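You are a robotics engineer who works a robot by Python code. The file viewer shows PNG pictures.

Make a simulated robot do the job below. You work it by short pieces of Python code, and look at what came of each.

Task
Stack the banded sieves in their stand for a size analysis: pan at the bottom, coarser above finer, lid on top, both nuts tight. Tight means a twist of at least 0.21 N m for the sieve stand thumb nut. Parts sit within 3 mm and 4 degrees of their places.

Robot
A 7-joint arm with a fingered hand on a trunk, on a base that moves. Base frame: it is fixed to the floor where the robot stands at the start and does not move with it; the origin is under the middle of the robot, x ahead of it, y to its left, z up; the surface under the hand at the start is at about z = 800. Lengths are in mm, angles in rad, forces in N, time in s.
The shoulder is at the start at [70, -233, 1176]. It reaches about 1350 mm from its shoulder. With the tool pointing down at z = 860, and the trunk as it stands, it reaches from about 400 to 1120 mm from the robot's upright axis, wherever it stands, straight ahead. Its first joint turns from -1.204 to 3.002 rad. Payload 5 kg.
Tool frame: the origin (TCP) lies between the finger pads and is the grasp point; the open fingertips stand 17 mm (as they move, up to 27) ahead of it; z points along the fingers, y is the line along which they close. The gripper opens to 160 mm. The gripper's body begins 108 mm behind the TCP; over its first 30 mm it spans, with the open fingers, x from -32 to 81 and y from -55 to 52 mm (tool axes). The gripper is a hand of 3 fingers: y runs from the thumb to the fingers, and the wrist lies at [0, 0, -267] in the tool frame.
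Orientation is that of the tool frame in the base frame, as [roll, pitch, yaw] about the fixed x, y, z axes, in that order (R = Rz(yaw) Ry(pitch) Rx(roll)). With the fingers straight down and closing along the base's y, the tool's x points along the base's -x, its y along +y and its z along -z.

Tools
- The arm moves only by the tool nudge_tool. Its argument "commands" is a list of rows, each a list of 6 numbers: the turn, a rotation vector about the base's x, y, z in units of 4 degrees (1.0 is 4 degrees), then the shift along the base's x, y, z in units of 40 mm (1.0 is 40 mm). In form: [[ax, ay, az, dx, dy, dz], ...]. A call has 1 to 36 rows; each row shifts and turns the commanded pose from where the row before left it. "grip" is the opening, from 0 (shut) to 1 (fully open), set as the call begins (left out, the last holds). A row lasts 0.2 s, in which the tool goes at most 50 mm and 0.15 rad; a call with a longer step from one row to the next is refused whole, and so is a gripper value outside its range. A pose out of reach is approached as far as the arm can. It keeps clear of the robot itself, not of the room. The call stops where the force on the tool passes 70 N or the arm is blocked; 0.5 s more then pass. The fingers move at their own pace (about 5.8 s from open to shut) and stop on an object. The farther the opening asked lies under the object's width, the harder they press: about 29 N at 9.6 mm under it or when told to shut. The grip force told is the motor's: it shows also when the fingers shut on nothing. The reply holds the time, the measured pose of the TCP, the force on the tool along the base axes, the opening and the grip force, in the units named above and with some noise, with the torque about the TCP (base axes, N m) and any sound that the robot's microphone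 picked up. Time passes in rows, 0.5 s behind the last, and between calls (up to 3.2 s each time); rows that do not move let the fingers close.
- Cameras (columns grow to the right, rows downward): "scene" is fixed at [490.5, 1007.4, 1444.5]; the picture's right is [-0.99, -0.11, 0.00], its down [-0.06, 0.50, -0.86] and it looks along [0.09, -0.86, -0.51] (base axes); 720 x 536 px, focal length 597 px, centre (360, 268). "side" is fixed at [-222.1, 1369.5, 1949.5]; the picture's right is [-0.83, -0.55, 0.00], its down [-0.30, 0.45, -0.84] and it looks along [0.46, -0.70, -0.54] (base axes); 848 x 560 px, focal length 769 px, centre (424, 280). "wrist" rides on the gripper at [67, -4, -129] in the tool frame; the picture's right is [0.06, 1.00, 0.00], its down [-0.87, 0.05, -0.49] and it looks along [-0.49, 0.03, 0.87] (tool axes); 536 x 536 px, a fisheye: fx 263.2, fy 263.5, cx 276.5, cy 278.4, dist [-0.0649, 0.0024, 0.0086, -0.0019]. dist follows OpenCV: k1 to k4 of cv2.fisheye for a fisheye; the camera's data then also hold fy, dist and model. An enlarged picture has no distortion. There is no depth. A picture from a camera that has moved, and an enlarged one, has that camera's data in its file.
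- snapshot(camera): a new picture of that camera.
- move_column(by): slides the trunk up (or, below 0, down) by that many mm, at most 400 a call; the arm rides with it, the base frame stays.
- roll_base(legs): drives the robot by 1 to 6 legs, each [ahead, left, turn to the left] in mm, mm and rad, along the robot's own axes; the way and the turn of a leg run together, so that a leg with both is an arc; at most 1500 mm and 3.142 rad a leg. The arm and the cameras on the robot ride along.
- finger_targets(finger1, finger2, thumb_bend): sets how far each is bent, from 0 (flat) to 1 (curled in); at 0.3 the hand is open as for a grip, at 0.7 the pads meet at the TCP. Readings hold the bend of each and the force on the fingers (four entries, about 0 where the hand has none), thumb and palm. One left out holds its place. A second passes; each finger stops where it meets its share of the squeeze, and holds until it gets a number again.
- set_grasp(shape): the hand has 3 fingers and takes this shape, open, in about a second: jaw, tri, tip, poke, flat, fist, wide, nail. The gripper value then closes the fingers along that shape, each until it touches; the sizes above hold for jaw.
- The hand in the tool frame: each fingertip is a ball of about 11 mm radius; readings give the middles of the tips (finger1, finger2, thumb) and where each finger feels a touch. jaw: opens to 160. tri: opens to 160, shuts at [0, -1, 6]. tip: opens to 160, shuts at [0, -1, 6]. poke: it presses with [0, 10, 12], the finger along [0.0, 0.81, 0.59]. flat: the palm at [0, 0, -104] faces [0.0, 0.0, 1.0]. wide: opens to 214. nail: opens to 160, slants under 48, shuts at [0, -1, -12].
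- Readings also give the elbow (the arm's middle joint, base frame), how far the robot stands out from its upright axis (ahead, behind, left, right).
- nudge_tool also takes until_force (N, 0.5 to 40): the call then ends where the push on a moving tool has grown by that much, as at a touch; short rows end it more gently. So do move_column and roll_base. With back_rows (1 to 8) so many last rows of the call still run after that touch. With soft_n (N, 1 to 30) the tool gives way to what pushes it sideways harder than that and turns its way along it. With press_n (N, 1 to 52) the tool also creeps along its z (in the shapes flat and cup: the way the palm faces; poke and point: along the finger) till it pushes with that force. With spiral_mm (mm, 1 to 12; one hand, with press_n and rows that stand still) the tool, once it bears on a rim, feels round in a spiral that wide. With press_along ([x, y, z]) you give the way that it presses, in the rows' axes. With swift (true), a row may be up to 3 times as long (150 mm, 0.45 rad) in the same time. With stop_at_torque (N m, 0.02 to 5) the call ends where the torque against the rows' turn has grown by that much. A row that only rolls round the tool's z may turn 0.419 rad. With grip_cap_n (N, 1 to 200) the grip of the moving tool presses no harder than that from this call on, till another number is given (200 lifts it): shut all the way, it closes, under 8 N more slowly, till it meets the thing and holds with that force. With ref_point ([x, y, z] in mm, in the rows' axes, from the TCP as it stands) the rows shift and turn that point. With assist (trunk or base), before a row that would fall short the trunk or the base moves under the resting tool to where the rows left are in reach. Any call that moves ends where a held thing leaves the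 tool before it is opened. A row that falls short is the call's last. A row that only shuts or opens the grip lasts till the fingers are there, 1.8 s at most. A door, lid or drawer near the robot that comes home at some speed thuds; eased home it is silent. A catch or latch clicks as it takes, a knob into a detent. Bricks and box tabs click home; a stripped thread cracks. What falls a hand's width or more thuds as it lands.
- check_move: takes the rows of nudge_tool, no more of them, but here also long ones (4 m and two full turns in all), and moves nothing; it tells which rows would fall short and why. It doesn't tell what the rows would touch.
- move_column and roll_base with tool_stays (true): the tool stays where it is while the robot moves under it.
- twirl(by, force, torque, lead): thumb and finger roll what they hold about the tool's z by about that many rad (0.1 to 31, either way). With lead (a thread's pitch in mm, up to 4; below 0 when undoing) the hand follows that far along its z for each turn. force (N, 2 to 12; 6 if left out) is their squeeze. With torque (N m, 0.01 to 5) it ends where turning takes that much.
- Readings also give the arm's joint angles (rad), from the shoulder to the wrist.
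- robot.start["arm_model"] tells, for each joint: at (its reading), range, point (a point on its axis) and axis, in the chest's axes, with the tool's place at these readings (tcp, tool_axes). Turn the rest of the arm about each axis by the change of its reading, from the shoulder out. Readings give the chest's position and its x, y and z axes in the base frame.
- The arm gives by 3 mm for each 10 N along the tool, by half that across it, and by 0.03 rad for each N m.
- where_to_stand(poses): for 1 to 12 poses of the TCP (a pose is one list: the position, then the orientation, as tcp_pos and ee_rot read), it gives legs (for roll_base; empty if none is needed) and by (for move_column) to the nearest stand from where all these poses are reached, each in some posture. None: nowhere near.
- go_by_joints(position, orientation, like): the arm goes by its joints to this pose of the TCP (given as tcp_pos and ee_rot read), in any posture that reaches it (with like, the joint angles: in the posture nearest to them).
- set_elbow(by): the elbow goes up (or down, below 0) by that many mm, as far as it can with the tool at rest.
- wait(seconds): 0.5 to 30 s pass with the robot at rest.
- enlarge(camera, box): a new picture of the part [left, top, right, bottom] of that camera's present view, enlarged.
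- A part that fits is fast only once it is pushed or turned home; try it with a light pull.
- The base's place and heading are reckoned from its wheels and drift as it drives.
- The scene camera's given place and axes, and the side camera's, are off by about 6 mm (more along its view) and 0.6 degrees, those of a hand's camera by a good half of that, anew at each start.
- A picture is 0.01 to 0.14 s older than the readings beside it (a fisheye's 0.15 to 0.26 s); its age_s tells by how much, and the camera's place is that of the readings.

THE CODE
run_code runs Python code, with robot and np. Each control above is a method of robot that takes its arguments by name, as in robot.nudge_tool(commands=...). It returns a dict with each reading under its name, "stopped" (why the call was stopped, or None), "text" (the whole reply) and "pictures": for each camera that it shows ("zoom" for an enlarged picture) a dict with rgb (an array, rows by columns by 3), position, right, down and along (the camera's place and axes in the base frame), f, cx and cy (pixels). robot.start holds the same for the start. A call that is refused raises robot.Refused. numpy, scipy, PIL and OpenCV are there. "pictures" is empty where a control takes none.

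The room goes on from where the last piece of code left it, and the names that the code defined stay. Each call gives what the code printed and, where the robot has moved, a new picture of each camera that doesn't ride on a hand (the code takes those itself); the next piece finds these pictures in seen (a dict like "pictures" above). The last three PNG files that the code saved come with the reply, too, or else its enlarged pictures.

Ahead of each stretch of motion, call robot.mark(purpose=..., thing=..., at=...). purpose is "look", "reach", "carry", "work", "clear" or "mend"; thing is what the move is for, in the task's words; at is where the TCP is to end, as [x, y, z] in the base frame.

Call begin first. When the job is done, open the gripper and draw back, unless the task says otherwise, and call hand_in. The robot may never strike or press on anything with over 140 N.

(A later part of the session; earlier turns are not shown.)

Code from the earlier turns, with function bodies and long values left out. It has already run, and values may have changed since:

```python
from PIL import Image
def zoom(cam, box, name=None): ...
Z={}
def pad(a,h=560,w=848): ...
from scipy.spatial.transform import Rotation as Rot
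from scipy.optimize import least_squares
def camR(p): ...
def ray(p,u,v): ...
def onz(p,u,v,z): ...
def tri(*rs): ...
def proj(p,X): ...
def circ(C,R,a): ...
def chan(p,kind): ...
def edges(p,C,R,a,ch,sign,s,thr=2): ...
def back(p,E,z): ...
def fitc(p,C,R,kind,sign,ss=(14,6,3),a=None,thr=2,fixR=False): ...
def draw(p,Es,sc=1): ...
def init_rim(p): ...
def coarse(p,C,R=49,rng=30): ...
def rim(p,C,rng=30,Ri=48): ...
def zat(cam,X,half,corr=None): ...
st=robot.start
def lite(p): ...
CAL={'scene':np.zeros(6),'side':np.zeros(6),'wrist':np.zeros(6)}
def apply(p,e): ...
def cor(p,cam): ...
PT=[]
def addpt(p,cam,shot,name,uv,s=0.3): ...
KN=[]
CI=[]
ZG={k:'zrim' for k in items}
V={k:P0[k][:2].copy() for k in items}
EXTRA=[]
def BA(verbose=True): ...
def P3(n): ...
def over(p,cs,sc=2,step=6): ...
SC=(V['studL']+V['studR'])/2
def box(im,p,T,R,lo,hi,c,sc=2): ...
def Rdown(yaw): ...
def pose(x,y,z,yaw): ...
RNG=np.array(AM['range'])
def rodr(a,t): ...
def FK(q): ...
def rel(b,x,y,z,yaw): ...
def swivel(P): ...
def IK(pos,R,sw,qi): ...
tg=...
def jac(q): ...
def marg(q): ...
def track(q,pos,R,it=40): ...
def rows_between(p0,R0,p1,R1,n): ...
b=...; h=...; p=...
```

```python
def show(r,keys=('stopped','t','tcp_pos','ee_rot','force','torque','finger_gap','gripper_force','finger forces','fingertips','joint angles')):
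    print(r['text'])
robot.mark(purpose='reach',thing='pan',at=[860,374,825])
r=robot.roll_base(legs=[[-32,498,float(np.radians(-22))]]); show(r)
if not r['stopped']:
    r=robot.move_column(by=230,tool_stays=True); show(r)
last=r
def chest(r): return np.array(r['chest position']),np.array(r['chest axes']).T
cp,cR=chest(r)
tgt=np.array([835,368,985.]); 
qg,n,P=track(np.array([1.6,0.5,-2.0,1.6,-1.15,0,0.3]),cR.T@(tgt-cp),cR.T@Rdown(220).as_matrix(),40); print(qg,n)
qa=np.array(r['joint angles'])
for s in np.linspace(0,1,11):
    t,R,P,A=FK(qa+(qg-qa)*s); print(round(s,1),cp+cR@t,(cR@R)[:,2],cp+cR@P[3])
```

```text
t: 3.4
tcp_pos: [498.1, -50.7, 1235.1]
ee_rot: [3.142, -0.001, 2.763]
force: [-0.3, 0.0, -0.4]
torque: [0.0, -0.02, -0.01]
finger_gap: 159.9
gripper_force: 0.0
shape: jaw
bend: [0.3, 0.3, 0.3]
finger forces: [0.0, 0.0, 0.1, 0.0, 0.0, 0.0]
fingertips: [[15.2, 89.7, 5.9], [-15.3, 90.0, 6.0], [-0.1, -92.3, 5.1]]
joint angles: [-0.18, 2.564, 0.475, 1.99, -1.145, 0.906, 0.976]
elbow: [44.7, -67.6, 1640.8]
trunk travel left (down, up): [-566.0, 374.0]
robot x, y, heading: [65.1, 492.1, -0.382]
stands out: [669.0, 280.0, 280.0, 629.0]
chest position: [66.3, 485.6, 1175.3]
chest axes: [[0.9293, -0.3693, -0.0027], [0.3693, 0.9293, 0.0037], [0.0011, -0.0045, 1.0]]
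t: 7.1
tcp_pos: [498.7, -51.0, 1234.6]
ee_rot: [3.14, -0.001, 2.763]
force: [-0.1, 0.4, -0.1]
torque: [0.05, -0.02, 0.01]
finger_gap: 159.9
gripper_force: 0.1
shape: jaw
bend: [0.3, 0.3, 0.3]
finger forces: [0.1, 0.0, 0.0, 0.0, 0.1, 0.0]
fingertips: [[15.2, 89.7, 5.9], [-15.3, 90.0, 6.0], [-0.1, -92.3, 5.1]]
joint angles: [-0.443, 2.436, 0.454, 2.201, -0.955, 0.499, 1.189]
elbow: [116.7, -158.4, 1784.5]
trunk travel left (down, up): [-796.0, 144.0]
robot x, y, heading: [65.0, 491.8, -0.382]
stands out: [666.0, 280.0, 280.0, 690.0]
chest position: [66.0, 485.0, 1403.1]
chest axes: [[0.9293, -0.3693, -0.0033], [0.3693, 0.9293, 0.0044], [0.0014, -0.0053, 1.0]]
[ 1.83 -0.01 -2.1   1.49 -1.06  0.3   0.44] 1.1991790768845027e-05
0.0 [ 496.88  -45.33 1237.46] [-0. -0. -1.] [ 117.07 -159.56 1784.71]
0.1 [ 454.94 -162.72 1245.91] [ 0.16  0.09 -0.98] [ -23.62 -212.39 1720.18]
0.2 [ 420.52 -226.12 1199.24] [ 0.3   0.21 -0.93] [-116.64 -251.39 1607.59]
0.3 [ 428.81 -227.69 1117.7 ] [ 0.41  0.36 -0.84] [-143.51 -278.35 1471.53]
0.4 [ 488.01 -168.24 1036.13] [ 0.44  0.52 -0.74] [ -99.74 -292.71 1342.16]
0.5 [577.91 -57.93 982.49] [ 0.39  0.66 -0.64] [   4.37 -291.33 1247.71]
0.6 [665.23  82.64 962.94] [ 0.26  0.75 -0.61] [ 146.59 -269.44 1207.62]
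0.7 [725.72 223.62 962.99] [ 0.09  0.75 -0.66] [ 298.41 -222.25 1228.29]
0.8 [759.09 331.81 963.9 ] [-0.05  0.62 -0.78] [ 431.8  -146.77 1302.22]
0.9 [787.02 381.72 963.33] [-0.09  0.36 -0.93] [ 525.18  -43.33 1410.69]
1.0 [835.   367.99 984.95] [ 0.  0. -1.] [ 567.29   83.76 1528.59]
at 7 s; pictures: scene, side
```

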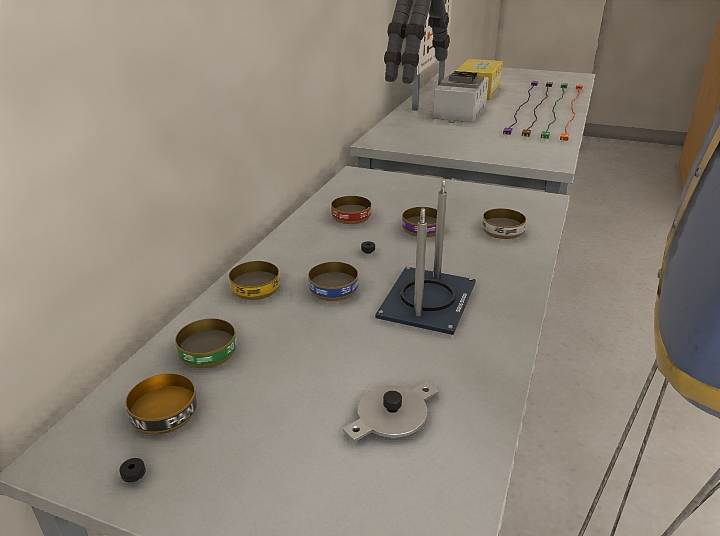

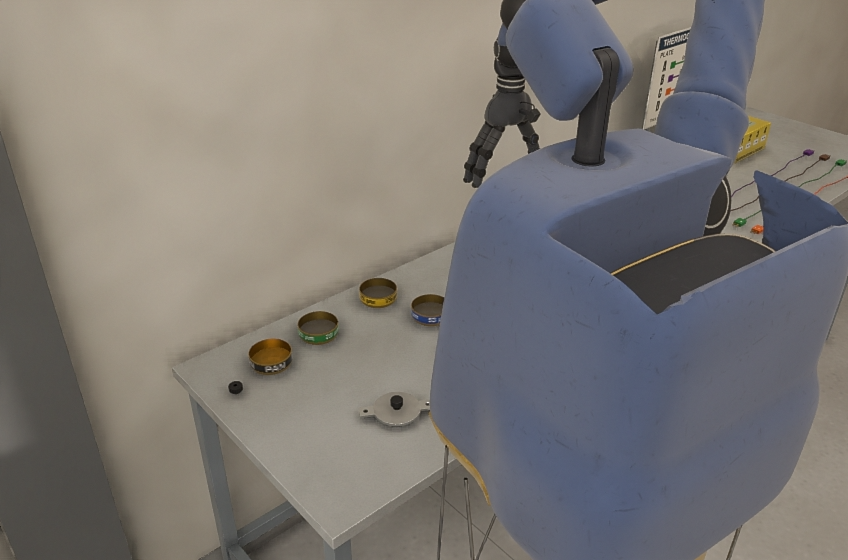

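```python
def wsnap(): return robot.snapshot(camera='wrist')['pictures']['wrist']
def wz(X,rad,w=None):
    w=cor(w or wsnap(),'wrist'); X=np.array(X,float)
    q=proj(w,circ(X,rad,np.linspace(0,6.28,16))); lo=q.min(0);hi=q.max(0)
    return zoom('wrist',[int(max(0,lo[0])),int(max(0,lo[1])),int(min(536,hi[0]+1)),int(min(536,hi[1]+1))])
w1=wsnap()
for k,rad in [('red',62),('purple',62),('white',62),('blue',62),('yellow',62),('studL',22),('studR',22),('nutB',30),('b1',30),('b2',30),('b3',30),('b4',30)]:
    Z['w1',k]=wz(P3(k),rad,w1)
def mosaic(ims,n,name):
    ims=list(ims)
    while len(ims)%n: ims.append(ims[0]*0)
    Image.fromarray(np.vstack([np.hstack(ims[i:i+n]) for i in range(0,len(ims),n)])).save(name)
mosaic([w1['rgb']]+[Z['w1',k]['rgb'] for k in ('red','purple','white','blue','yellow')],3,'a.png')
mosaic([Z['w1',k]['rgb'] for k in ('studL','studR','b1','b2','b3','b4')],3,'b.png')
for k in ('studL','studR','b1','b2','b3','b4'): print(k,proj(cor(Z['w1',k],'wrist'),P3(k)),Z['w1',k]['f'])
def tipsof(r): return np.array(r['tcp_pos'])+Rot.from_euler('xyz',r['ee_rot']).apply(np.array(r['fingertips']))
tips1=tipsof(last); Z['scene','hand1']=zat('scene',tips1.mean(0),48,cor); print(proj(cor(Z['scene','hand1'],'scene'),tips1))
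Image.fromarray(Z['scene','hand1']['rgb']).save('c.png')
```

```text
studL [[259.61 283.83]] 1999.6
studR [[266.64 274.59]] 1999.6
b1 [[270.58 272.22]] 1999.6
b2 [[268.71 277.82]] 1999.6
b3 [[256.91 283.14]] 1999.6
b4 [[264.48 274.52]] 1999.6
[[311.2  331.75]
 [180.77 318.85]
 [552.24 171.17]]
at 7 s; pictures: a.png, b.png, c.png
```

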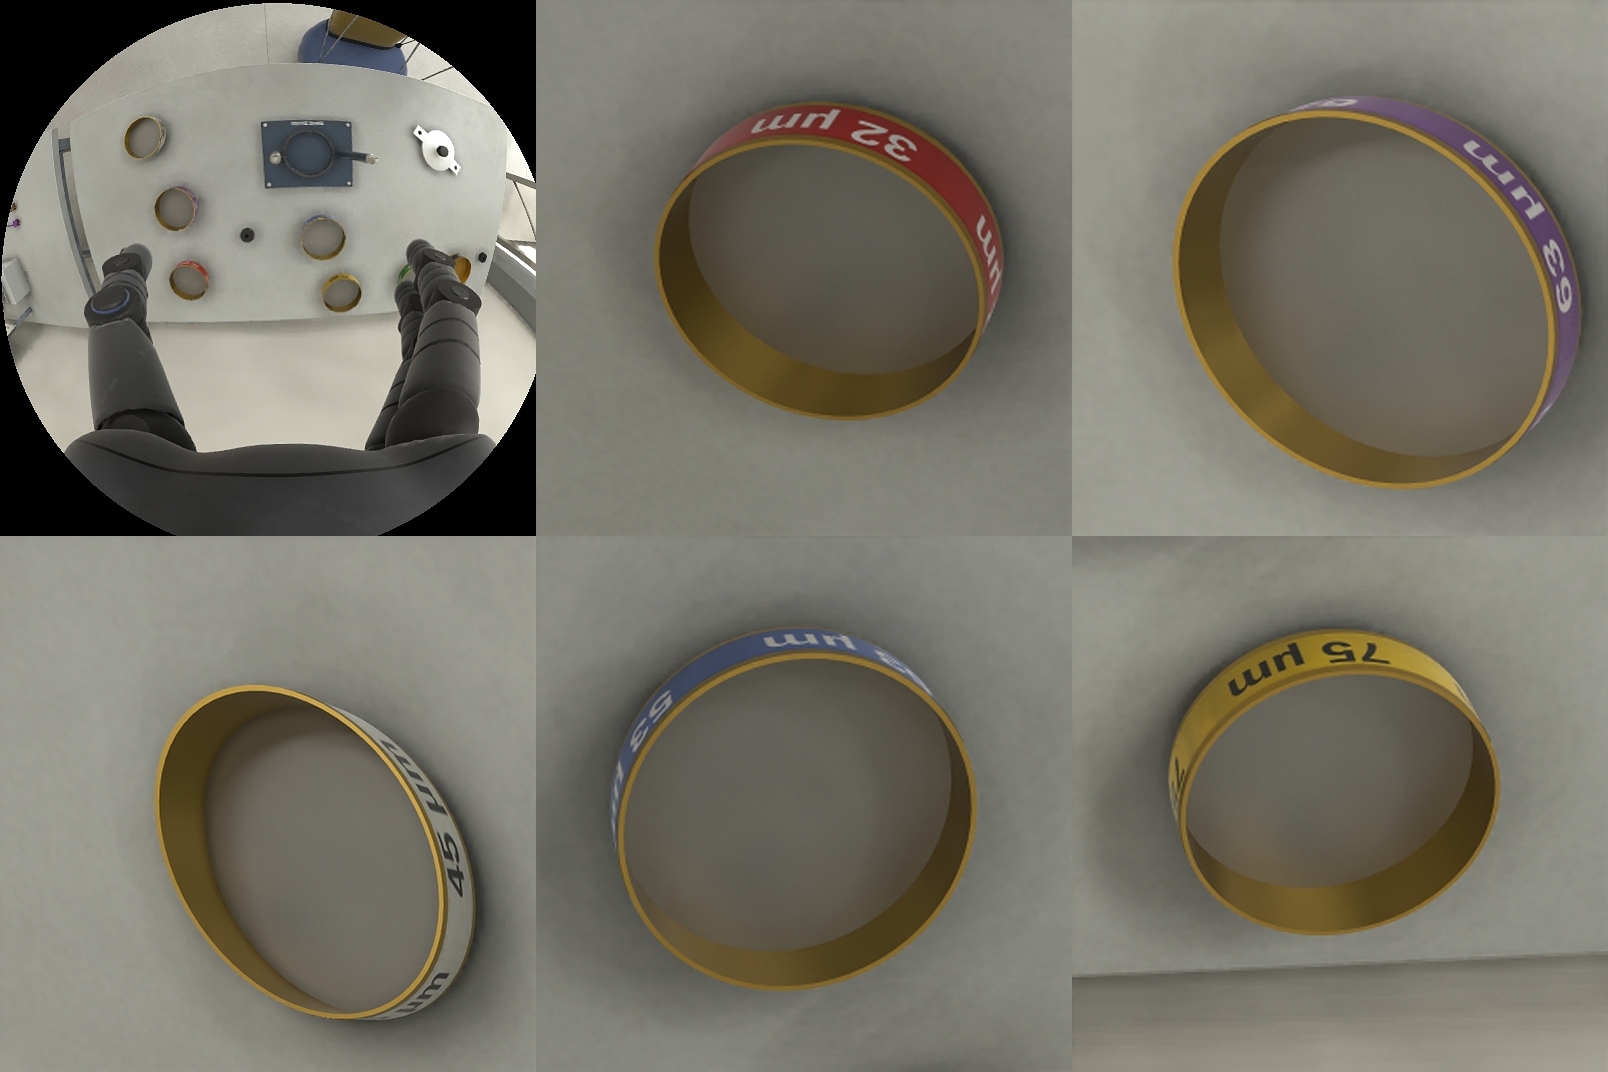

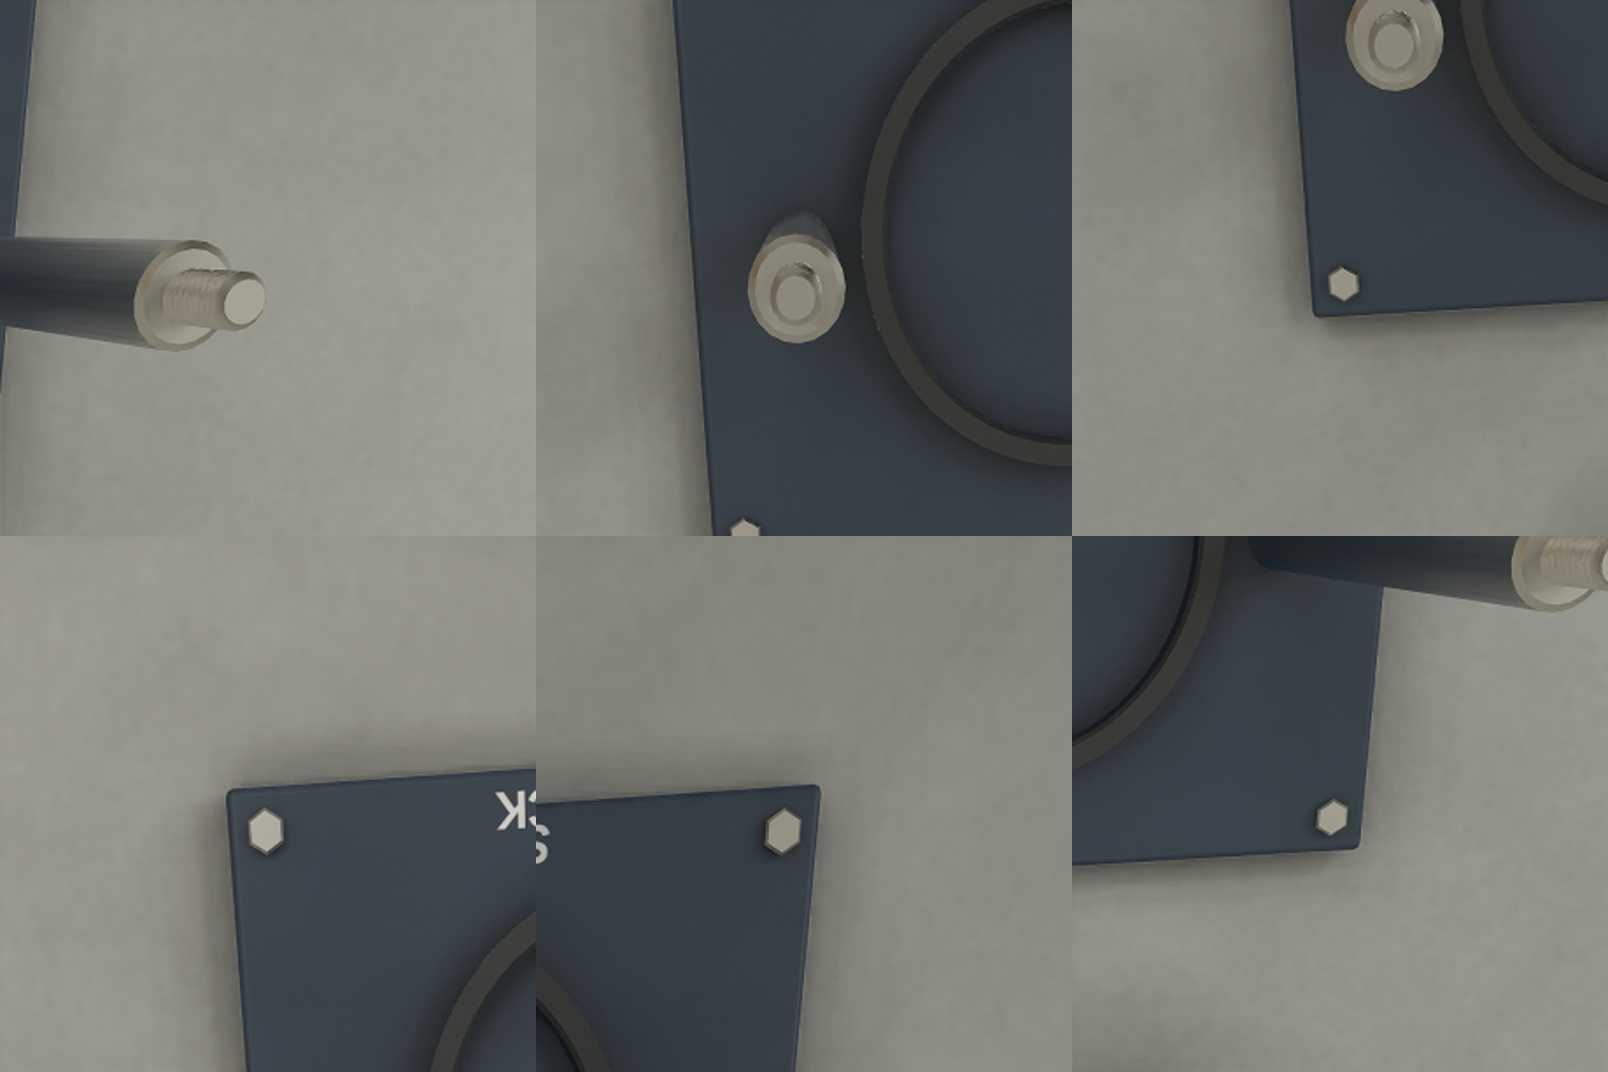

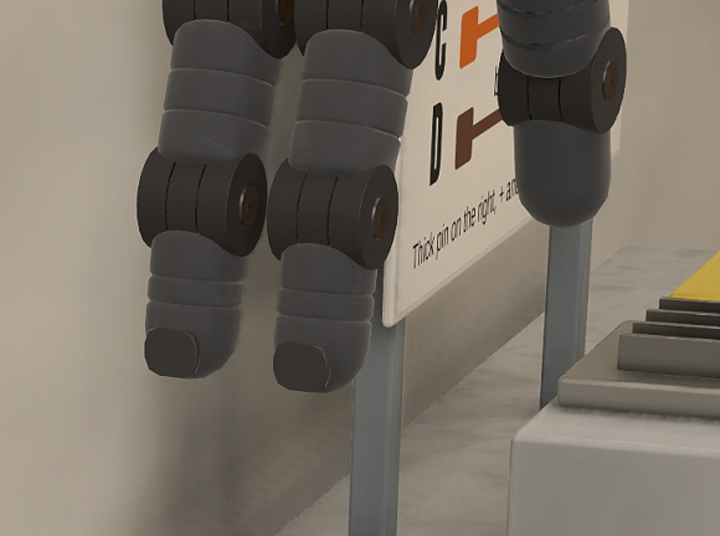

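```python
for k,uv in {'studL':(244.5,301),'studR':(795.5-536,297.5),'b1':(1343.5-1072,284),'b2':(266,831.5-536),'b3':(783.5-536,831.5-536),'b4':(1332.5-1072,817.5-536)}.items(): addpt(Z['w1',k],'wrist','w1',k,uv,0.2)
for k in ('red','purple','white','blue','yellow'):
    Ci,Ri,Ei,Co,Ro,Eo=rim(cor(Z['w1',k],'wrist'),P3(k),8); print(k,Ci-P3(k),round(Ri,2),len(Ei)); CI.append((lite(Z['w1',k]),'wrist','w1',k,'Ri',Ei[::3]))
KN=[o+(True,) for o in KN]
for X,uv in zip(tips1,[(320,342),(192,329),(562,177)]): KN.append((lite(Z['scene','hand1']),'scene',X,np.array(uv),1.0,False))
V['s_w1']=np.zeros(6); V['drift']=np.zeros(3); DC=np.array([500,0,0.])
def drift(d): 
    R=rodr([0,0,1],np.radians(d[2])); return R,DC-R@DC+[d[0],d[1],0]
def cor(p,cam):
    q=apply(p,CAL[cam])
    if cam!='wrist':
        R,t=drift(V['drift']); q['position']=R@q['position']+t
        for k in ('right','down','along'): q[k]=R@q[k]
    return q
def BA(verbose=True):
    keys=list(V); idx=np.cumsum([0]+[len(V[k]) for k in keys])
    for o in PT+KN+CI:
        if '_R' not in o[0]: o[0]['_R']=camR(o[0])
    def un(x): return {k:x[idx[i]:idx[i+1]] for i,k in enumerate(keys)}
    def res(x,det=False):
        v=un(x); r=[]; cache={}; DR,Dt=drift(v['drift'])
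        def pose(p,cam,shot):
            if (cam,shot) not in cache:
                e=v['c_'+cam]+(v['s_'+shot] if shot else 0); cache[cam,shot]=(Rot.from_rotvec(np.radians(e[:3])).as_matrix(),e[3:])
            dR,dt=cache[cam,shot]; o,R=p['position']+p['_R']@dt,p['_R']@dR
            return (DR@o+Dt,DR@R) if shot in (None,'w0') else (o,R)
        def pres(p,o,R,X,uv):
            c=(X-o)@R; d=np.array([(uv[0]-p['cx'])/p['f'],(uv[1]-p['cy'])/p['f'],1]); d/=np.linalg.norm(d); return c-d*(c@d)
        for p,cam,shot,n,uv,s in PT:
            o,R=pose(p,cam,shot); e=pres(p,o,R,np.r_[v[n],v[ZG[n]]],uv); r.append(e/s)
            if det and np.linalg.norm(e)>0.6: print('pt',cam,shot,n,e)
        for p,cam,X,uv,s,old in KN:
            o,R=pose(p,cam,None); e=pres(p,o,R,DR@X+Dt if old else X,uv); r.append(e/s)
            if det and np.linalg.norm(e)>1.2: print('kn',cam,e)
        for p,cam,shot,n,rn,E in CI:
            o,R=pose(p,cam,shot); d=np.c_[(E[:,0]-p['cx'])/p['f'],(E[:,1]-p['cy'])/p['f'],np.ones(len(E))]@R.T
            X=o+d*((v[ZG[n]][0]-o[2])/d[:,2])[:,None]; e=np.hypot(*(X[:,:2]-v[n]).T)-v[rn][0]; r.append(e/0.7)
            if det and np.sqrt((e**2).mean())>0.5: print('ci',cam,shot,n,rn,e.mean().round(2),e.std().round(2))
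        r.append(v['c_scene']/[.5,.5,.5,5,5,9]);r.append(v['c_side']/[.5,.5,.5,5,5,9]);r.append(v['c_wrist']/[.3,.3,.3,3,3,4]);r.append(v['drift']/[8,8,.6])
        for k in keys:
            if k.startswith('s_'): r.append(v[k]/[.08,.08,.08,.5,.5,.5])
        r.append(((v['b1']+v['b2']+v['b3']+v['b4'])/4-(v['studL']+v['studR'])/2)/0.2); r.append(((v['h1']+v['h2'])/2-v['knob'])/0.3)
        for f in EXTRA: r.append(np.atleast_1d(f(v)))
        return np.concatenate(r)
    o=least_squares(res,np.concatenate([V[k] for k in keys]),loss='soft_l1',f_scale=2.0,x_scale='jac',max_nfev=25)
    V.update(un(o.x)); sd=un(np.sqrt(np.diag(np.linalg.pinv(o.jac.T@o.jac))))
    for c in CAL: CAL[c]=V['c_'+c].copy()
    res(o.x,True); print('cost',o.cost)
    for k in keys:
        if verbose is True or (verbose and k in verbose): print(k,V[k],'+-',sd[k])
    global SC; SC=(V['studL']+V['studR'])/2; print('SC',SC)
BA()
p0=np.array(last['tcp_pos']);R0=Rot.from_euler('xyz',last['ee_rot'])
print(robot.check_move(commands=rows_between(p0,R0,tgt,Rdown(220),14))['text'])
for zt in (1100,1150):
  qg,n,P=track(np.array([1.6,0.5,-2.0,1.6,-1.15,0,0.3]),cR.T@(np.array([780,300,zt])-cp),cR.T@Rdown(210).as_matrix(),40); print(qg,n)
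  for s in np.linspace(0,1,11):
    t,R,P,A=FK(qa+(qg-qa)*s); print(round(s,1),cp+cR@t,(cR@R)[:,2],cp+cR@P[3])
```

```text
red [3.53 1.63 0.  ] 48.1 120
purple [4.19 0.05 0.  ] 48.18 120
white [ 4.99 -1.18  0.  ] 48.07 120
blue [ 1.92 -0.38  0.  ] 48.26 120
yellow [1.38 0.63 0.  ] 48.23 120
kn scene [-0.83  1.3   0.49]
cost 35.71224852555218
red [ 661.25 -336.55] +- [1.16 2.71]
purple [ 482.42 -284.62] +- [0.87 2.58]
white [ 292.15 -292.7 ] +- [1.12 2.66]
yellow [814.61  14.39] +- [1.2  2.27]
blue [656.24   2.83] +- [0.75 2.16]
green [843.39 223.94] +- [1.38 2.29]
pan [861.12 374.46] +- [1.6  2.45]
b1 [508.81 -73.33] +- [0.58 2.2 ]
b2 [381.53 -39.1 ] +- [0.72 2.18]
b3 [426.11 126.94] +- [0.75 2.06]
b4 [553.51  92.66] +- [0.64 2.08]
h1 [565.79 393.84] +- [1.2  2.28]
h2 [467.59 299.78] +- [1.02 2.16]
knob [516.67 346.76] +- [1.09 2.21]
nutA [854.46 495.22] +- [1.79 2.64]
nutB [ 601.58 -156.15] +- [0.76 2.36]
studL [484.96  92.49] +- [0.62 2.05]
studR [449.69 -38.74] +- [0.59 2.15]
zrim [834.61] +- [1.68]
zb [813.13] +- [1.76]
zh [814.31] +- [1.81]
zk [837.75] +- [1.75]
zn [819.72] +- [1.75]
zs [1024.38] +- [1.11]
Ri [48.29] +- [0.17]
Ro [50.06] +- [0.19]
c_scene [ 0.13  0.12  0.64 -1.46  0.53 -3.81] +- [0.02 0.1  0.06 2.5  1.69 4.22]
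c_side [-0.17  0.09 -0.33 -0.    0.83  2.63] +- [0.02 0.09 0.06 3.48 1.57 6.57]
c_wrist [-0.   -0.16  0.01 -1.42  0.03 -0.17] +- [0.07 0.09 0.11 1.99 0.7  1.  ]
s_w0 [ 0.01  0.03  0.    0.07 -0.24  0.56] +- [0.06 0.07 0.07 0.49 0.46 0.49]
s_w1 [-0.01 -0.04 -0.   -0.11  0.24 -0.56] +- [0.06 0.07 0.07 0.5  0.46 0.49]
drift [ 2.26 -1.91  0.34] +- [1.   1.39 0.11]
SC [467.33  26.88]
would fall short: row 7, 8, 9, 10, 11, 12, 13, 14 (row 7: joint 1, 2 at its end (1 is at the shoulder); short by 40.0 mm and 0.07 rad; another posture of the arm reaches the last pose; with assist the robot looks for a place from which the rows are in reach)
fingertips at the last pose, as now bent (base frame): [[765.0, 429.0, 981.0], [788.0, 448.0, 981.0], [894.0, 299.0, 982.0]]
[ 2.04  0.14 -2.11  1.72 -1.04  0.39  0.66] 7.299261407208006e-06
0.0 [ 496.88  -45.33 1237.46] [-0. -0. -1.] [ 117.07 -159.56 1784.71]
0.1 [ 450.34 -151.74 1254.06] [ 0.16  0.08 -0.98] [ -26.74 -205.79 1728.92]
0.2 [ 416.54 -204.41 1221.07] [ 0.3   0.21 -0.93] [-123.05 -242.08 1624.33]
0.3 [ 426.43 -200.74 1159.58] [ 0.41  0.36 -0.84] [-153.21 -270.97 1496.36]
0.4 [ 483.95 -143.96 1101.7 ] [ 0.45  0.52 -0.73] [-112.91 -291.84 1376.14]
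0.5 [ 567.48  -43.76 1070.37] [ 0.4   0.66 -0.63] [ -13.07 -300.8  1292.59]
0.6 [ 645.61   81.86 1067.26] [ 0.27  0.75 -0.6 ] [ 123.36 -291.68 1265.29]
0.7 [ 697.22  206.2  1076.2 ] [ 0.11  0.75 -0.65] [ 267.25 -258.   1300.05]
0.8 [ 723.5   298.22 1079.89] [-0.02  0.62 -0.78] [ 390.41 -195.04 1388.32]
0.9 [ 744.18  332.28 1078.98] [-0.06  0.36 -0.93] [ 471.69 -101.59 1510.02]
1.0 [ 780.    299.99 1099.96] [ 0.  0. -1.] [ 500.89   19.21 1638.85]
[ 2.12  0.14 -2.11  1.72 -1.04  0.47  0.66] 7.387140629964696e-06
0.0 [ 496.88  -45.33 1237.46] [-0. -0. -1.] [ 117.07 -159.56 1784.71]
0.1 [ 450.31 -150.31 1257.98] [ 0.16  0.09 -0.98] [ -29.06 -204.88 1729.68]
0.2 [ 417.65 -201.39 1229.18] [ 0.31  0.22 -0.93] [-126.19 -240.85 1624.68]
0.3 [ 429.76 -196.74 1173.01] [ 0.42  0.37 -0.83] [-155.18 -270.19 1496.5 ]
0.4 [ 489.51 -139.83 1121.94] [ 0.46  0.54 -0.71] [-112.14 -292.15 1377.76]
0.5 [ 574.11  -40.1  1098.25] [ 0.41  0.68 -0.61] [  -9.2  -302.31 1298.36]
0.6 [ 651.71   84.74 1102.16] [ 0.27  0.77 -0.58] [ 129.02 -293.9  1277.92]
0.7 [ 701.8   208.19 1116.26] [ 0.11  0.76 -0.64] [ 271.92 -259.8  1321.27]
0.8 [ 726.66  299.28 1123.27] [-0.03  0.63 -0.78] [ 390.48 -195.01 1418.01]
0.9 [ 746.3   332.52 1125.14] [-0.07  0.36 -0.93] [ 463.78  -98.38 1545.96]
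1.0 [ 780.    299.99 1149.96] [ 0.  0. -1.] [ 482.86   26.45 1677.04]
at 7 s; pictures: scene, side
```

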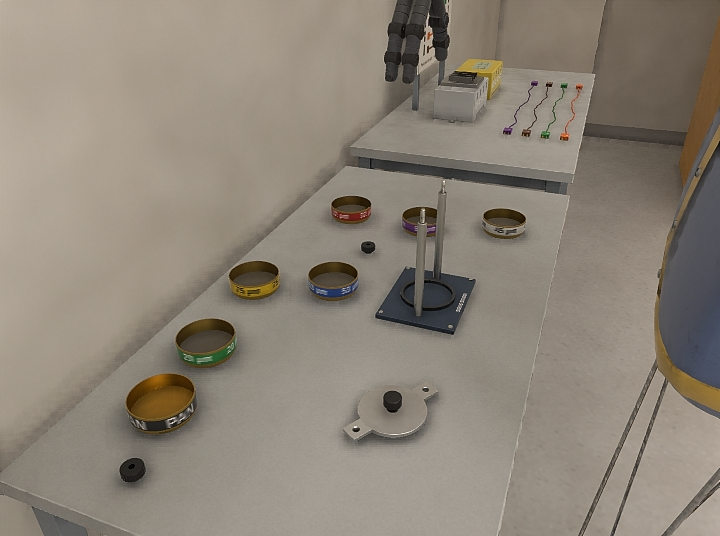

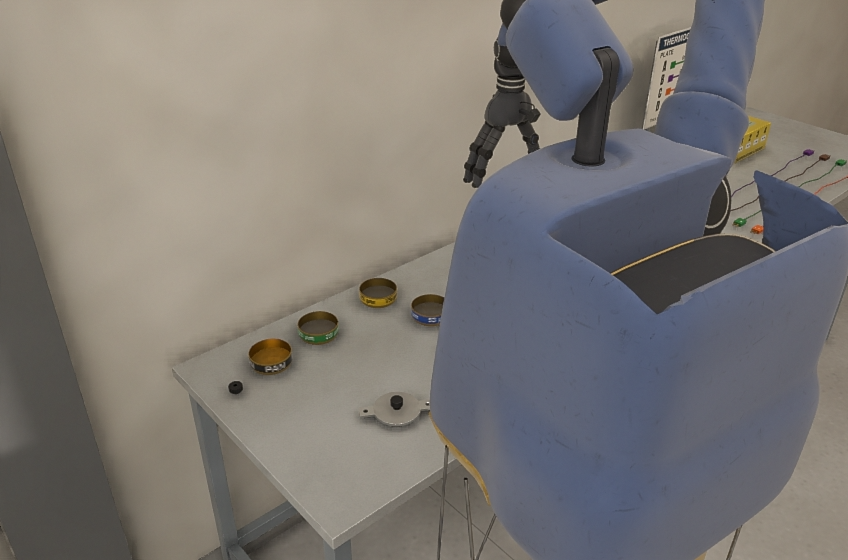

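```python
tgt=np.array([780,310,1180.])
qg,n,P=track(np.array([1.6,0.5,-2.0,1.6,-1.15,0,0.3]),cR.T@(tgt-cp),cR.T@Rdown(212).as_matrix(),40)
robot.mark(purpose='reach',thing='pan',at=[861,374,826])
try:
    r=robot.go_by_joints(position=tgt.tolist(),orientation=pose(0,0,0,212)[3:],like=qg.tolist()); show(r); last=r
except robot.Refused as e: print('refused',e)
```

```text
refused it found no way there; nothing moved
at 7 s; pictures: scene, side
```

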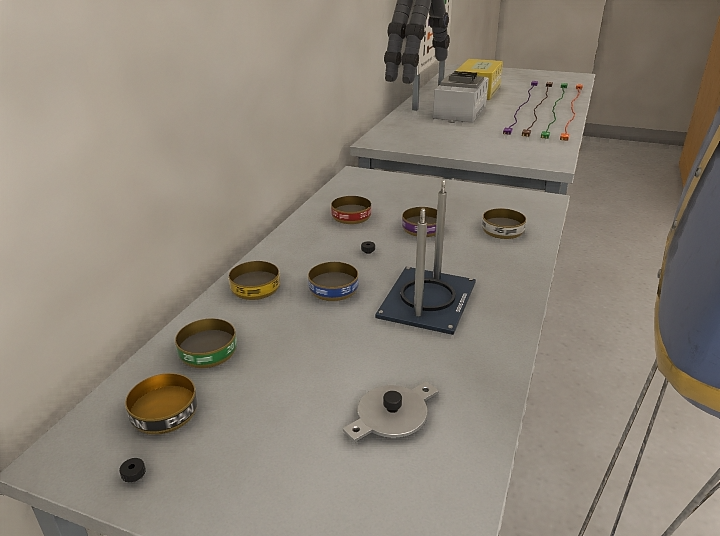

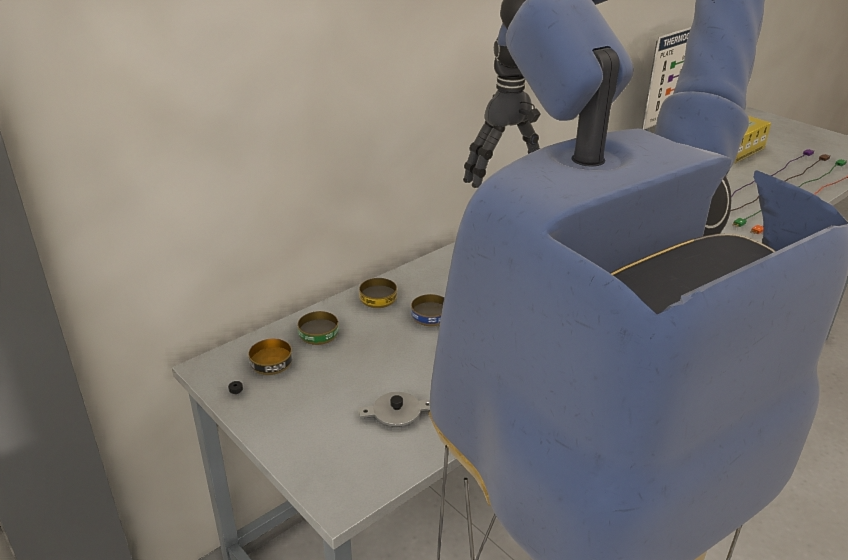

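```python
HP=np.array([[15,91,6],[-15,91,6],[0,-92,5],[20,90,-40],[-20,90,-40],[0,-90,-40],[0,0,-110],[75,0,-135],[0,0,-200]])
def pathchk(qa,qg):
    T=[];cl=1e9;wall=1e9
    for s in np.linspace(0,1,31):
        t,R,P,A=FK(qa+(qg-qa)*s); t=cp+cR@t; T.append(t); H=t+HP@(cR@R).T
        for k in ('studL','studR'):
            cl=min(cl,np.min(np.sqrt(((H[:,:2]-V[k])**2).sum(1)+np.maximum(H[:,2]-1025,0)**2)))
        wall=min(wall,np.min(860-H[:,0]*.965+H[:,1]*.261))
    T=np.array(T); d=T[-1]-T[0]; u=np.clip((T-T[0])@d/(d@d),0,1)
    return np.linalg.norm(T-T[0]-u[:,None]*d,axis=1).max(),min(T[0,2],T[-1,2])-T[:,2].min(),cl,wall
cands=[]
for xy in [(780,310),(820,370),(840,380),(700,300)]:
  for zt in (1060,1090,1120,1150):
    pos=cR.T@(np.array([*xy,zt])-cp); R=cR.T@Rdown(215).as_matrix()
    q1,n,P=track(np.array([1.6,0.5,-2.0,1.6,-1.15,0,0.3]),pos,R,30)
    for sw in (118,128,138):
        qg,ok=IK(pos,R,np.radians(sw),q1); c=pathchk(qa,qg); cands.append((xy,zt,sw,qg,c))
        print(xy,zt,sw,round(marg(qg).min(),2),np.round(c))
```

```text
(780, 310) 1060 118 0.15 [220.  48. 102. 118.]
(780, 310) 1060 128 0.33 [204.  30. 100. 118.]
(780, 310) 1060 138 0.38 [189.  17.  93. 118.]
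(780, 310) 1090 118 0.13 [215.  58. 112. 118.]
(780, 310) 1090 128 0.31 [199.  41. 104. 118.]
(780, 310) 1090 138 0.4 [185.  23.  96. 118.]
(780, 310) 1120 118 0.11 [211.  69. 116. 118.]
(780, 310) 1120 128 0.28 [196.  53. 107. 118.]
(780, 310) 1120 138 0.42 [182.  36. 100. 118.]
(780, 310) 1150 118 0.08 [207.  81. 120. 118.]
(780, 310) 1150 128 0.26 [194.  65. 111. 118.]
(780, 310) 1150 138 0.44 [180.  50. 103. 118.]
(820, 370) 1060 118 0.13 [231.  63. 100.  95.]
(820, 370) 1060 128 0.29 [214.  44. 105.  95.]
(820, 370) 1060 138 0.38 [197.  24. 106.  95.]
(820, 370) 1090 118 0.1 [226.  74. 115.  95.]
(820, 370) 1090 128 0.27 [209.  55. 119.  95.]
(820, 370) 1090 138 0.39 [194.  36. 110.  95.]
(820, 370) 1120 118 0.08 [222.  85. 130.  95.]
(820, 370) 1120 128 0.24 [206.  67. 123.  95.]
(820, 370) 1120 138 0.4 [191.  49. 114.  95.]
(820, 370) 1150 118 0.05 [219.  98. 138.  95.]
(820, 370) 1150 128 0.22 [203.  80. 128.  95.]
(820, 370) 1150 138 0.41 [188.  62. 118.  95.]
(840, 380) 1060 118 0.11 [242.  73. 101.  78.]
(840, 380) 1060 128 0.27 [222.  55. 104.  78.]
(840, 380) 1060 138 0.36 [205.  35. 110.  78.]
(840, 380) 1090 118 0.09 [235.  84. 115.  78.]
(840, 380) 1090 128 0.25 [217.  65. 118.  78.]
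(840, 380) 1090 138 0.36 [200.  46. 117.  78.]
(840, 380) 1120 118 0.06 [230.  95. 129.  78.]
(840, 380) 1120 128 0.22 [214.  78. 132.  78.]
(840, 380) 1120 138 0.37 [198.  59. 121.  78.]
(840, 380) 1150 118 0.03 [227. 108. 144.  78.]
(840, 380) 1150 128 0.2 [211.  91. 137.  78.]
(840, 380) 1150 138 0.38 [195.  73. 126.  78.]
(700, 300) 1060 118 0.19 [198.  21.  69. 192.]
(700, 300) 1060 128 0.37 [184.   6.  66. 192.]
(700, 300) 1060 138 0.37 [171.   7.  64. 192.]
(700, 300) 1090 118 0.17 [192.  31.  72. 192.]
(700, 300) 1090 128 0.35 [180.  13.  69. 192.]
(700, 300) 1090 138 0.39 [167.   8.  67. 192.]
(700, 300) 1120 118 0.15 [188.  41.  76. 192.]
(700, 300) 1120 128 0.33 [176.  24.  73. 192.]
(700, 300) 1120 138 0.41 [164.   9.  72. 192.]
(700, 300) 1150 118 0.13 [185.  53.  80. 192.]
(700, 300) 1150 128 0.31 [173.  37.  78. 192.]
(700, 300) 1150 138 0.43 [162.  21.  80. 192.]
at 7 s; pictures: none, as the robot has not moved
```

```python
tgt=np.array([780,315,1100.]); pos=cR.T@(tgt-cp); R=cR.T@Rdown(215).as_matrix()
q1,n,P=track(np.array([1.6,0.5,-2.0,1.6,-1.15,0,0.3]),pos,R,30); qg,ok=IK(pos,R,np.radians(138),q1); print(qg,pathchk(qa,qg))
try:
    r=robot.go_by_joints(position=tgt.tolist(),orientation=pose(0,0,0,215)[3:],like=qg.tolist()); show(r); last=r
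    w2=wsnap(); Image.fromarray(w2['rgb']).save('w.png')
except robot.Refused as e: print('refused',e)
```

```text
[ 2.07  0.1  -2.15  1.72 -0.98  0.42  0.62] (np.float64(183.74106230240258), np.float64(26.590308654335104), np.float64(97.19618208929691), np.float64(118.9191612911658))
refused it found no way there; nothing moved
at 7 s; pictures: scene, side
```

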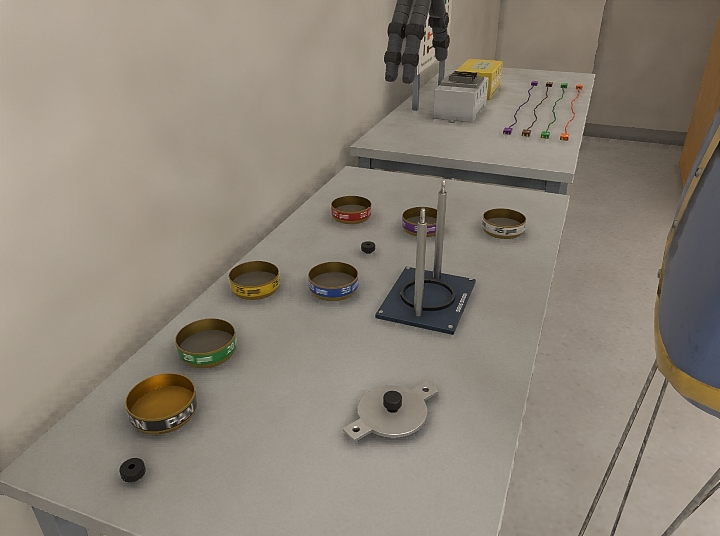

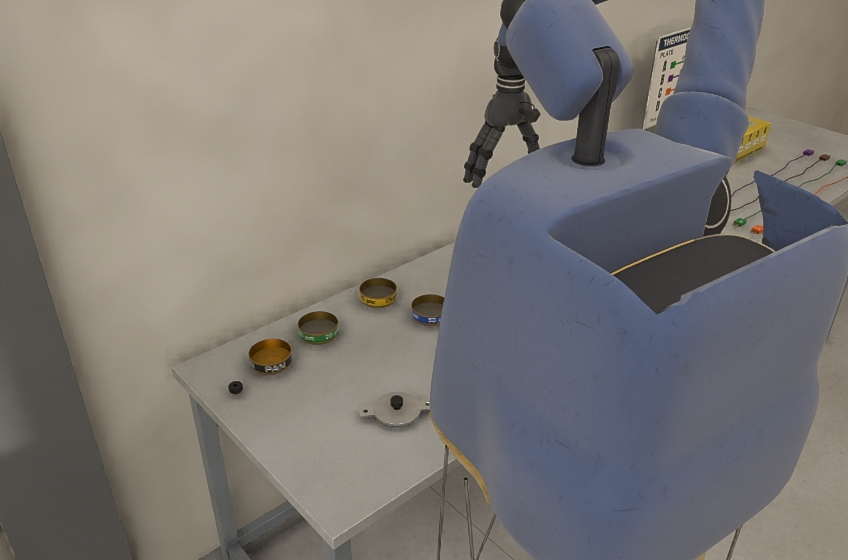

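```python
done=False
for tgt,yw in [((780,315,1070),215),((740,290,1090),205),((740,290,1060),205),((720,250,1100),200),((720,250,1060),200),((700,200,1120),190),((700,200,1080),190)]:
    tgt=np.array(tgt,float); pos=cR.T@(tgt-cp); R=cR.T@Rdown(yw).as_matrix()
    q1,n,P=track(np.array([1.6,0.5,-2.0,1.6,-1.15,0,0.3]),pos,R,30); qg,ok=IK(pos,R,np.radians(140),q1); c=pathchk(qa,qg); print(tgt,qg,np.round(c))
    if c[2]<65: continue
    try:
        r=robot.go_by_joints(position=tgt.tolist(),orientation=pose(0,0,0,yw)[3:],like=qg.tolist()); show(r); last=r; done=True
        w2=wsnap(); Image.fromarray(w2['rgb']).save('w.png'); break
    except robot.Refused as e: print('refused',e)
```

```text
[ 780.  315. 1070.] [ 2.06  0.07 -2.2   1.72 -0.92  0.4   0.63] [185.  17.  92. 119.]
refused it found no way there; nothing moved
[ 740.  290. 1090.] [ 2.12  0.14 -2.21  1.84 -0.9   0.38  0.84] [174.  15.  73. 162.]
refused it found no way there; nothing moved
[ 740.  290. 1060.] [ 2.08  0.13 -2.23  1.83 -0.89  0.34  0.84] [178.  13.  70. 162.]
refused it found no way there; nothing moved
[ 720.  250. 1100.] [ 2.15  0.21 -2.24  1.9  -0.9   0.38  0.9 ] [173.  18.  65. 178.]
[ 720.  250. 1060.] [ 2.1   0.2  -2.27  1.89 -0.87  0.32  0.9 ] [178.  16.  62. 178.]
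[ 700.  200. 1120.] [ 2.2   0.29 -2.28  1.94 -0.9   0.39  1.02] [174.  25.  54. 198.]
[ 700.  200. 1080.] [ 2.15  0.28 -2.3   1.94 -0.87  0.33  1.02] [179.  22.  50. 198.]
at 7 s; pictures: scene, side
```

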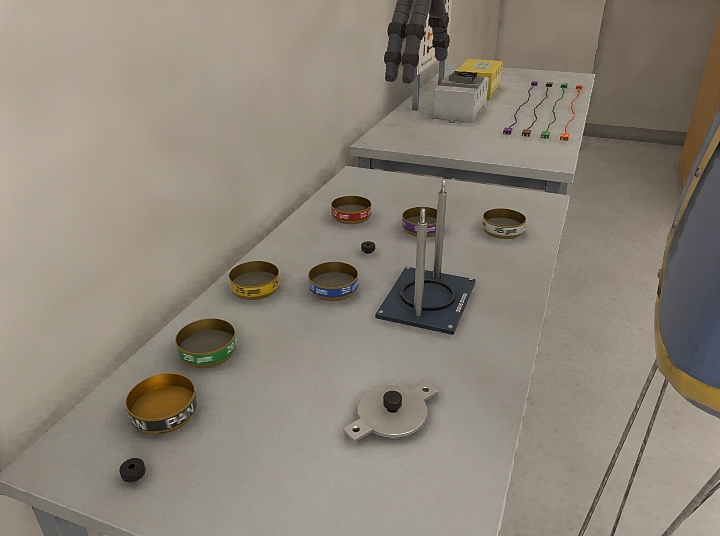

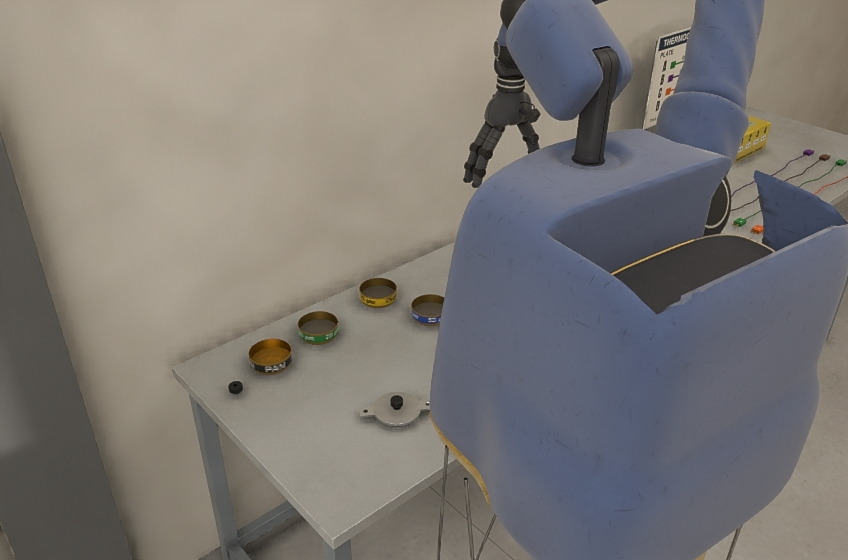

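```python
def chk(wps,n=10):
    rows=[];p,R=np.array(last['tcp_pos']),Rot.from_euler('xyz',last['ee_rot'])
    for q,Rq in wps:
        rows+=rows_between(p,R,q,Rq,n);p,R=np.array(q,float),Rq
    return robot.check_move(commands=rows)['text'].split('\n')[0]
goal=([850,372,950],Rdown(220))
for mid in [(600,50,1200),(620,0,1100),(650,0,950),(640,100,1150)]:
    for ax,ang in [((1,0,0),0),((.93,-.37,0),30),((.93,-.37,0),55),((.93,-.37,0),75)]:
        Rm=Rot.from_rotvec(np.array(ax)*np.radians(ang))*Rdown(175)
        print(mid,ang,chk([(mid,Rm),goal],12)[:150])
```

```text
(600, 50, 1200) 0 would fall short: row 15, 16, 17, 18, 19, 20, 21, 22, 23, 24 (row 15: joint 1, 2 at its end (1 is at the shoulder); short by 7.0 mm and 0.017 rad; ano
(600, 50, 1200) 30 would fall short: row 18, 19, 20, 21, 22, 23, 24 (row 18: joint 1, 2 at its end (1 is at the shoulder); short by 39.0 mm and 0.07 rad; another posture
(600, 50, 1200) 55 would fall short: row 18, 19, 20, 21, 22, 23, 24 (row 18: joint 1, 2 at its end (1 is at the shoulder); short by 4.0 mm and 0.017 rad; another posture
(600, 50, 1200) 75 would fall short: row 19, 20, 21, 22, 23, 24 (row 19: joint 1, 2 at its end (1 is at the shoulder); short by 30.0 mm and 0.087 rad; another posture of
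(620, 0, 1100) 0 would fall short: row 15, 16, 17, 18, 19, 20, 21, 22, 23, 24 (row 15: joint 1, 2 at its end (1 is at the shoulder); short by 15.0 mm and 0.017 rad; an
(620, 0, 1100) 30 would fall short: row 17, 18, 19, 20, 21, 22, 23, 24 (row 17: joint 1, 2 at its end (1 is at the shoulder); short by 11.0 mm and 0.017 rad; another po
(620, 0, 1100) 55 would fall short: row 18, 19, 20, 21, 22, 23, 24 (row 18: joint 1, 2 at its end (1 is at the shoulder); short by 20.0 mm and 0.052 rad; another postur
(620, 0, 1100) 75 would fall short: row 18, 19, 20, 21, 22, 23, 24 (row 18: joint 1, 2 at its end (1 is at the shoulder); short by 10.0 mm and 0.035 rad; another postur
(650, 0, 950) 0 would fall short: row 13, 14, 15, 16, 17, 18, 19, 20, 21, 22, 23, 24 (row 13: joint 1, 2 at its end (1 is at the shoulder); short by 37.0 mm and 0.07 
(650, 0, 950) 30 would fall short: row 15, 16, 17, 18, 19, 20, 21, 22, 23, 24 (row 15: joint 1, 2 at its end (1 is at the shoulder); short by 6.0 mm and 0.017 rad; ano
(650, 0, 950) 55 would fall short: row 12, 16, 17, 18, 19, 20, 21, 22, 23, 24 (row 12: joint 1 at its end (1 is at the shoulder); short by 3.0 mm and 0.017 rad; anothe
(650, 0, 950) 75 would fall short: row 11, 12, 18, 19, 20, 21, 22, 23, 24 (row 11: joint 1 at its end (1 is at the shoulder); short by 22.0 mm and 0.087 rad; another p
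(640, 100, 1150) 0 would fall short: row 14, 15, 16, 17, 18, 19, 20, 21, 22, 23, 24 (row 14: joint 1, 2 at its end (1 is at the shoulder); short by 33.0 mm and 0.07 rad;
(640, 100, 1150) 30 would fall short: row 17, 18, 19, 20, 21, 22, 23, 24 (row 17: joint 1, 2 at its end (1 is at the shoulder); short by 33.0 mm and 0.087 rad; another po
(640, 100, 1150) 55 would fall short: row 18, 19, 20, 21, 22, 23, 24 (row 18: joint 1, 2 at its end (1 is at the shoulder); short by 33.0 mm and 0.105 rad; another postur
(640, 100, 1150) 75 would fall short: row 18, 19, 20, 21, 22, 23, 24 (row 18: joint 1, 2 at its end (1 is at the shoulder); short by 22.0 mm and 0.07 rad; another posture
at 7 s; pictures: scene, side
```

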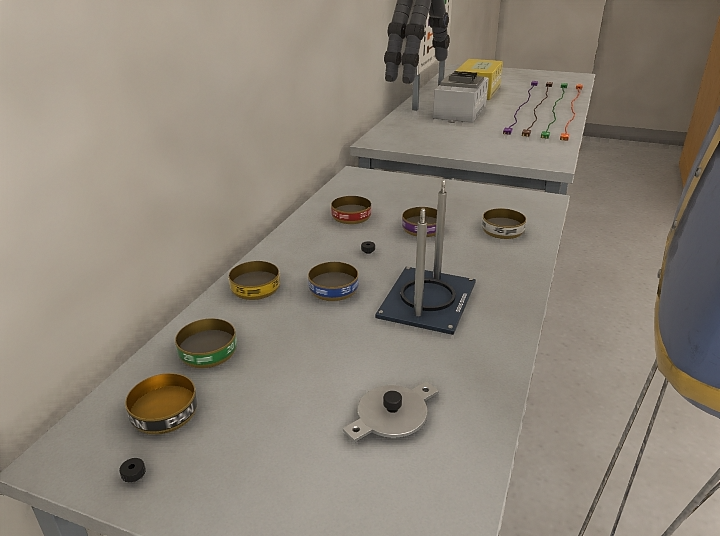

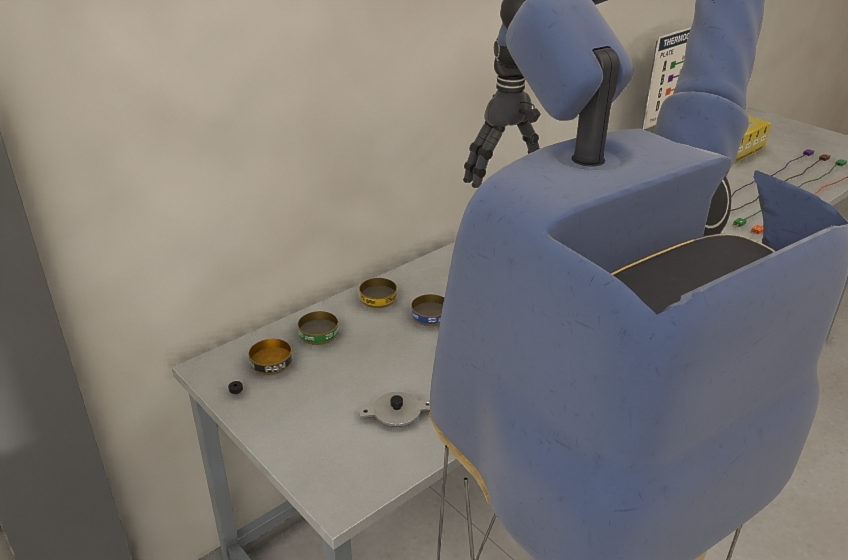

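```python
for tgt,yw in [((780,315,1130),215),((780,315,1180),215),((740,290,1130),190)]:
    try:
        r=robot.go_by_joints(position=list(map(float,tgt)),orientation=pose(0,0,0,yw)[3:]); show(r); last=r; done=True
        w2=wsnap(); Image.fromarray(w2['rgb']).save('w.png'); break
    except robot.Refused as e: print('refused',e)
```

```text
refused it found no way there; nothing moved
refused it found no way there; nothing moved
refused it found no way there; nothing moved
at 7 s; pictures: scene, side
```

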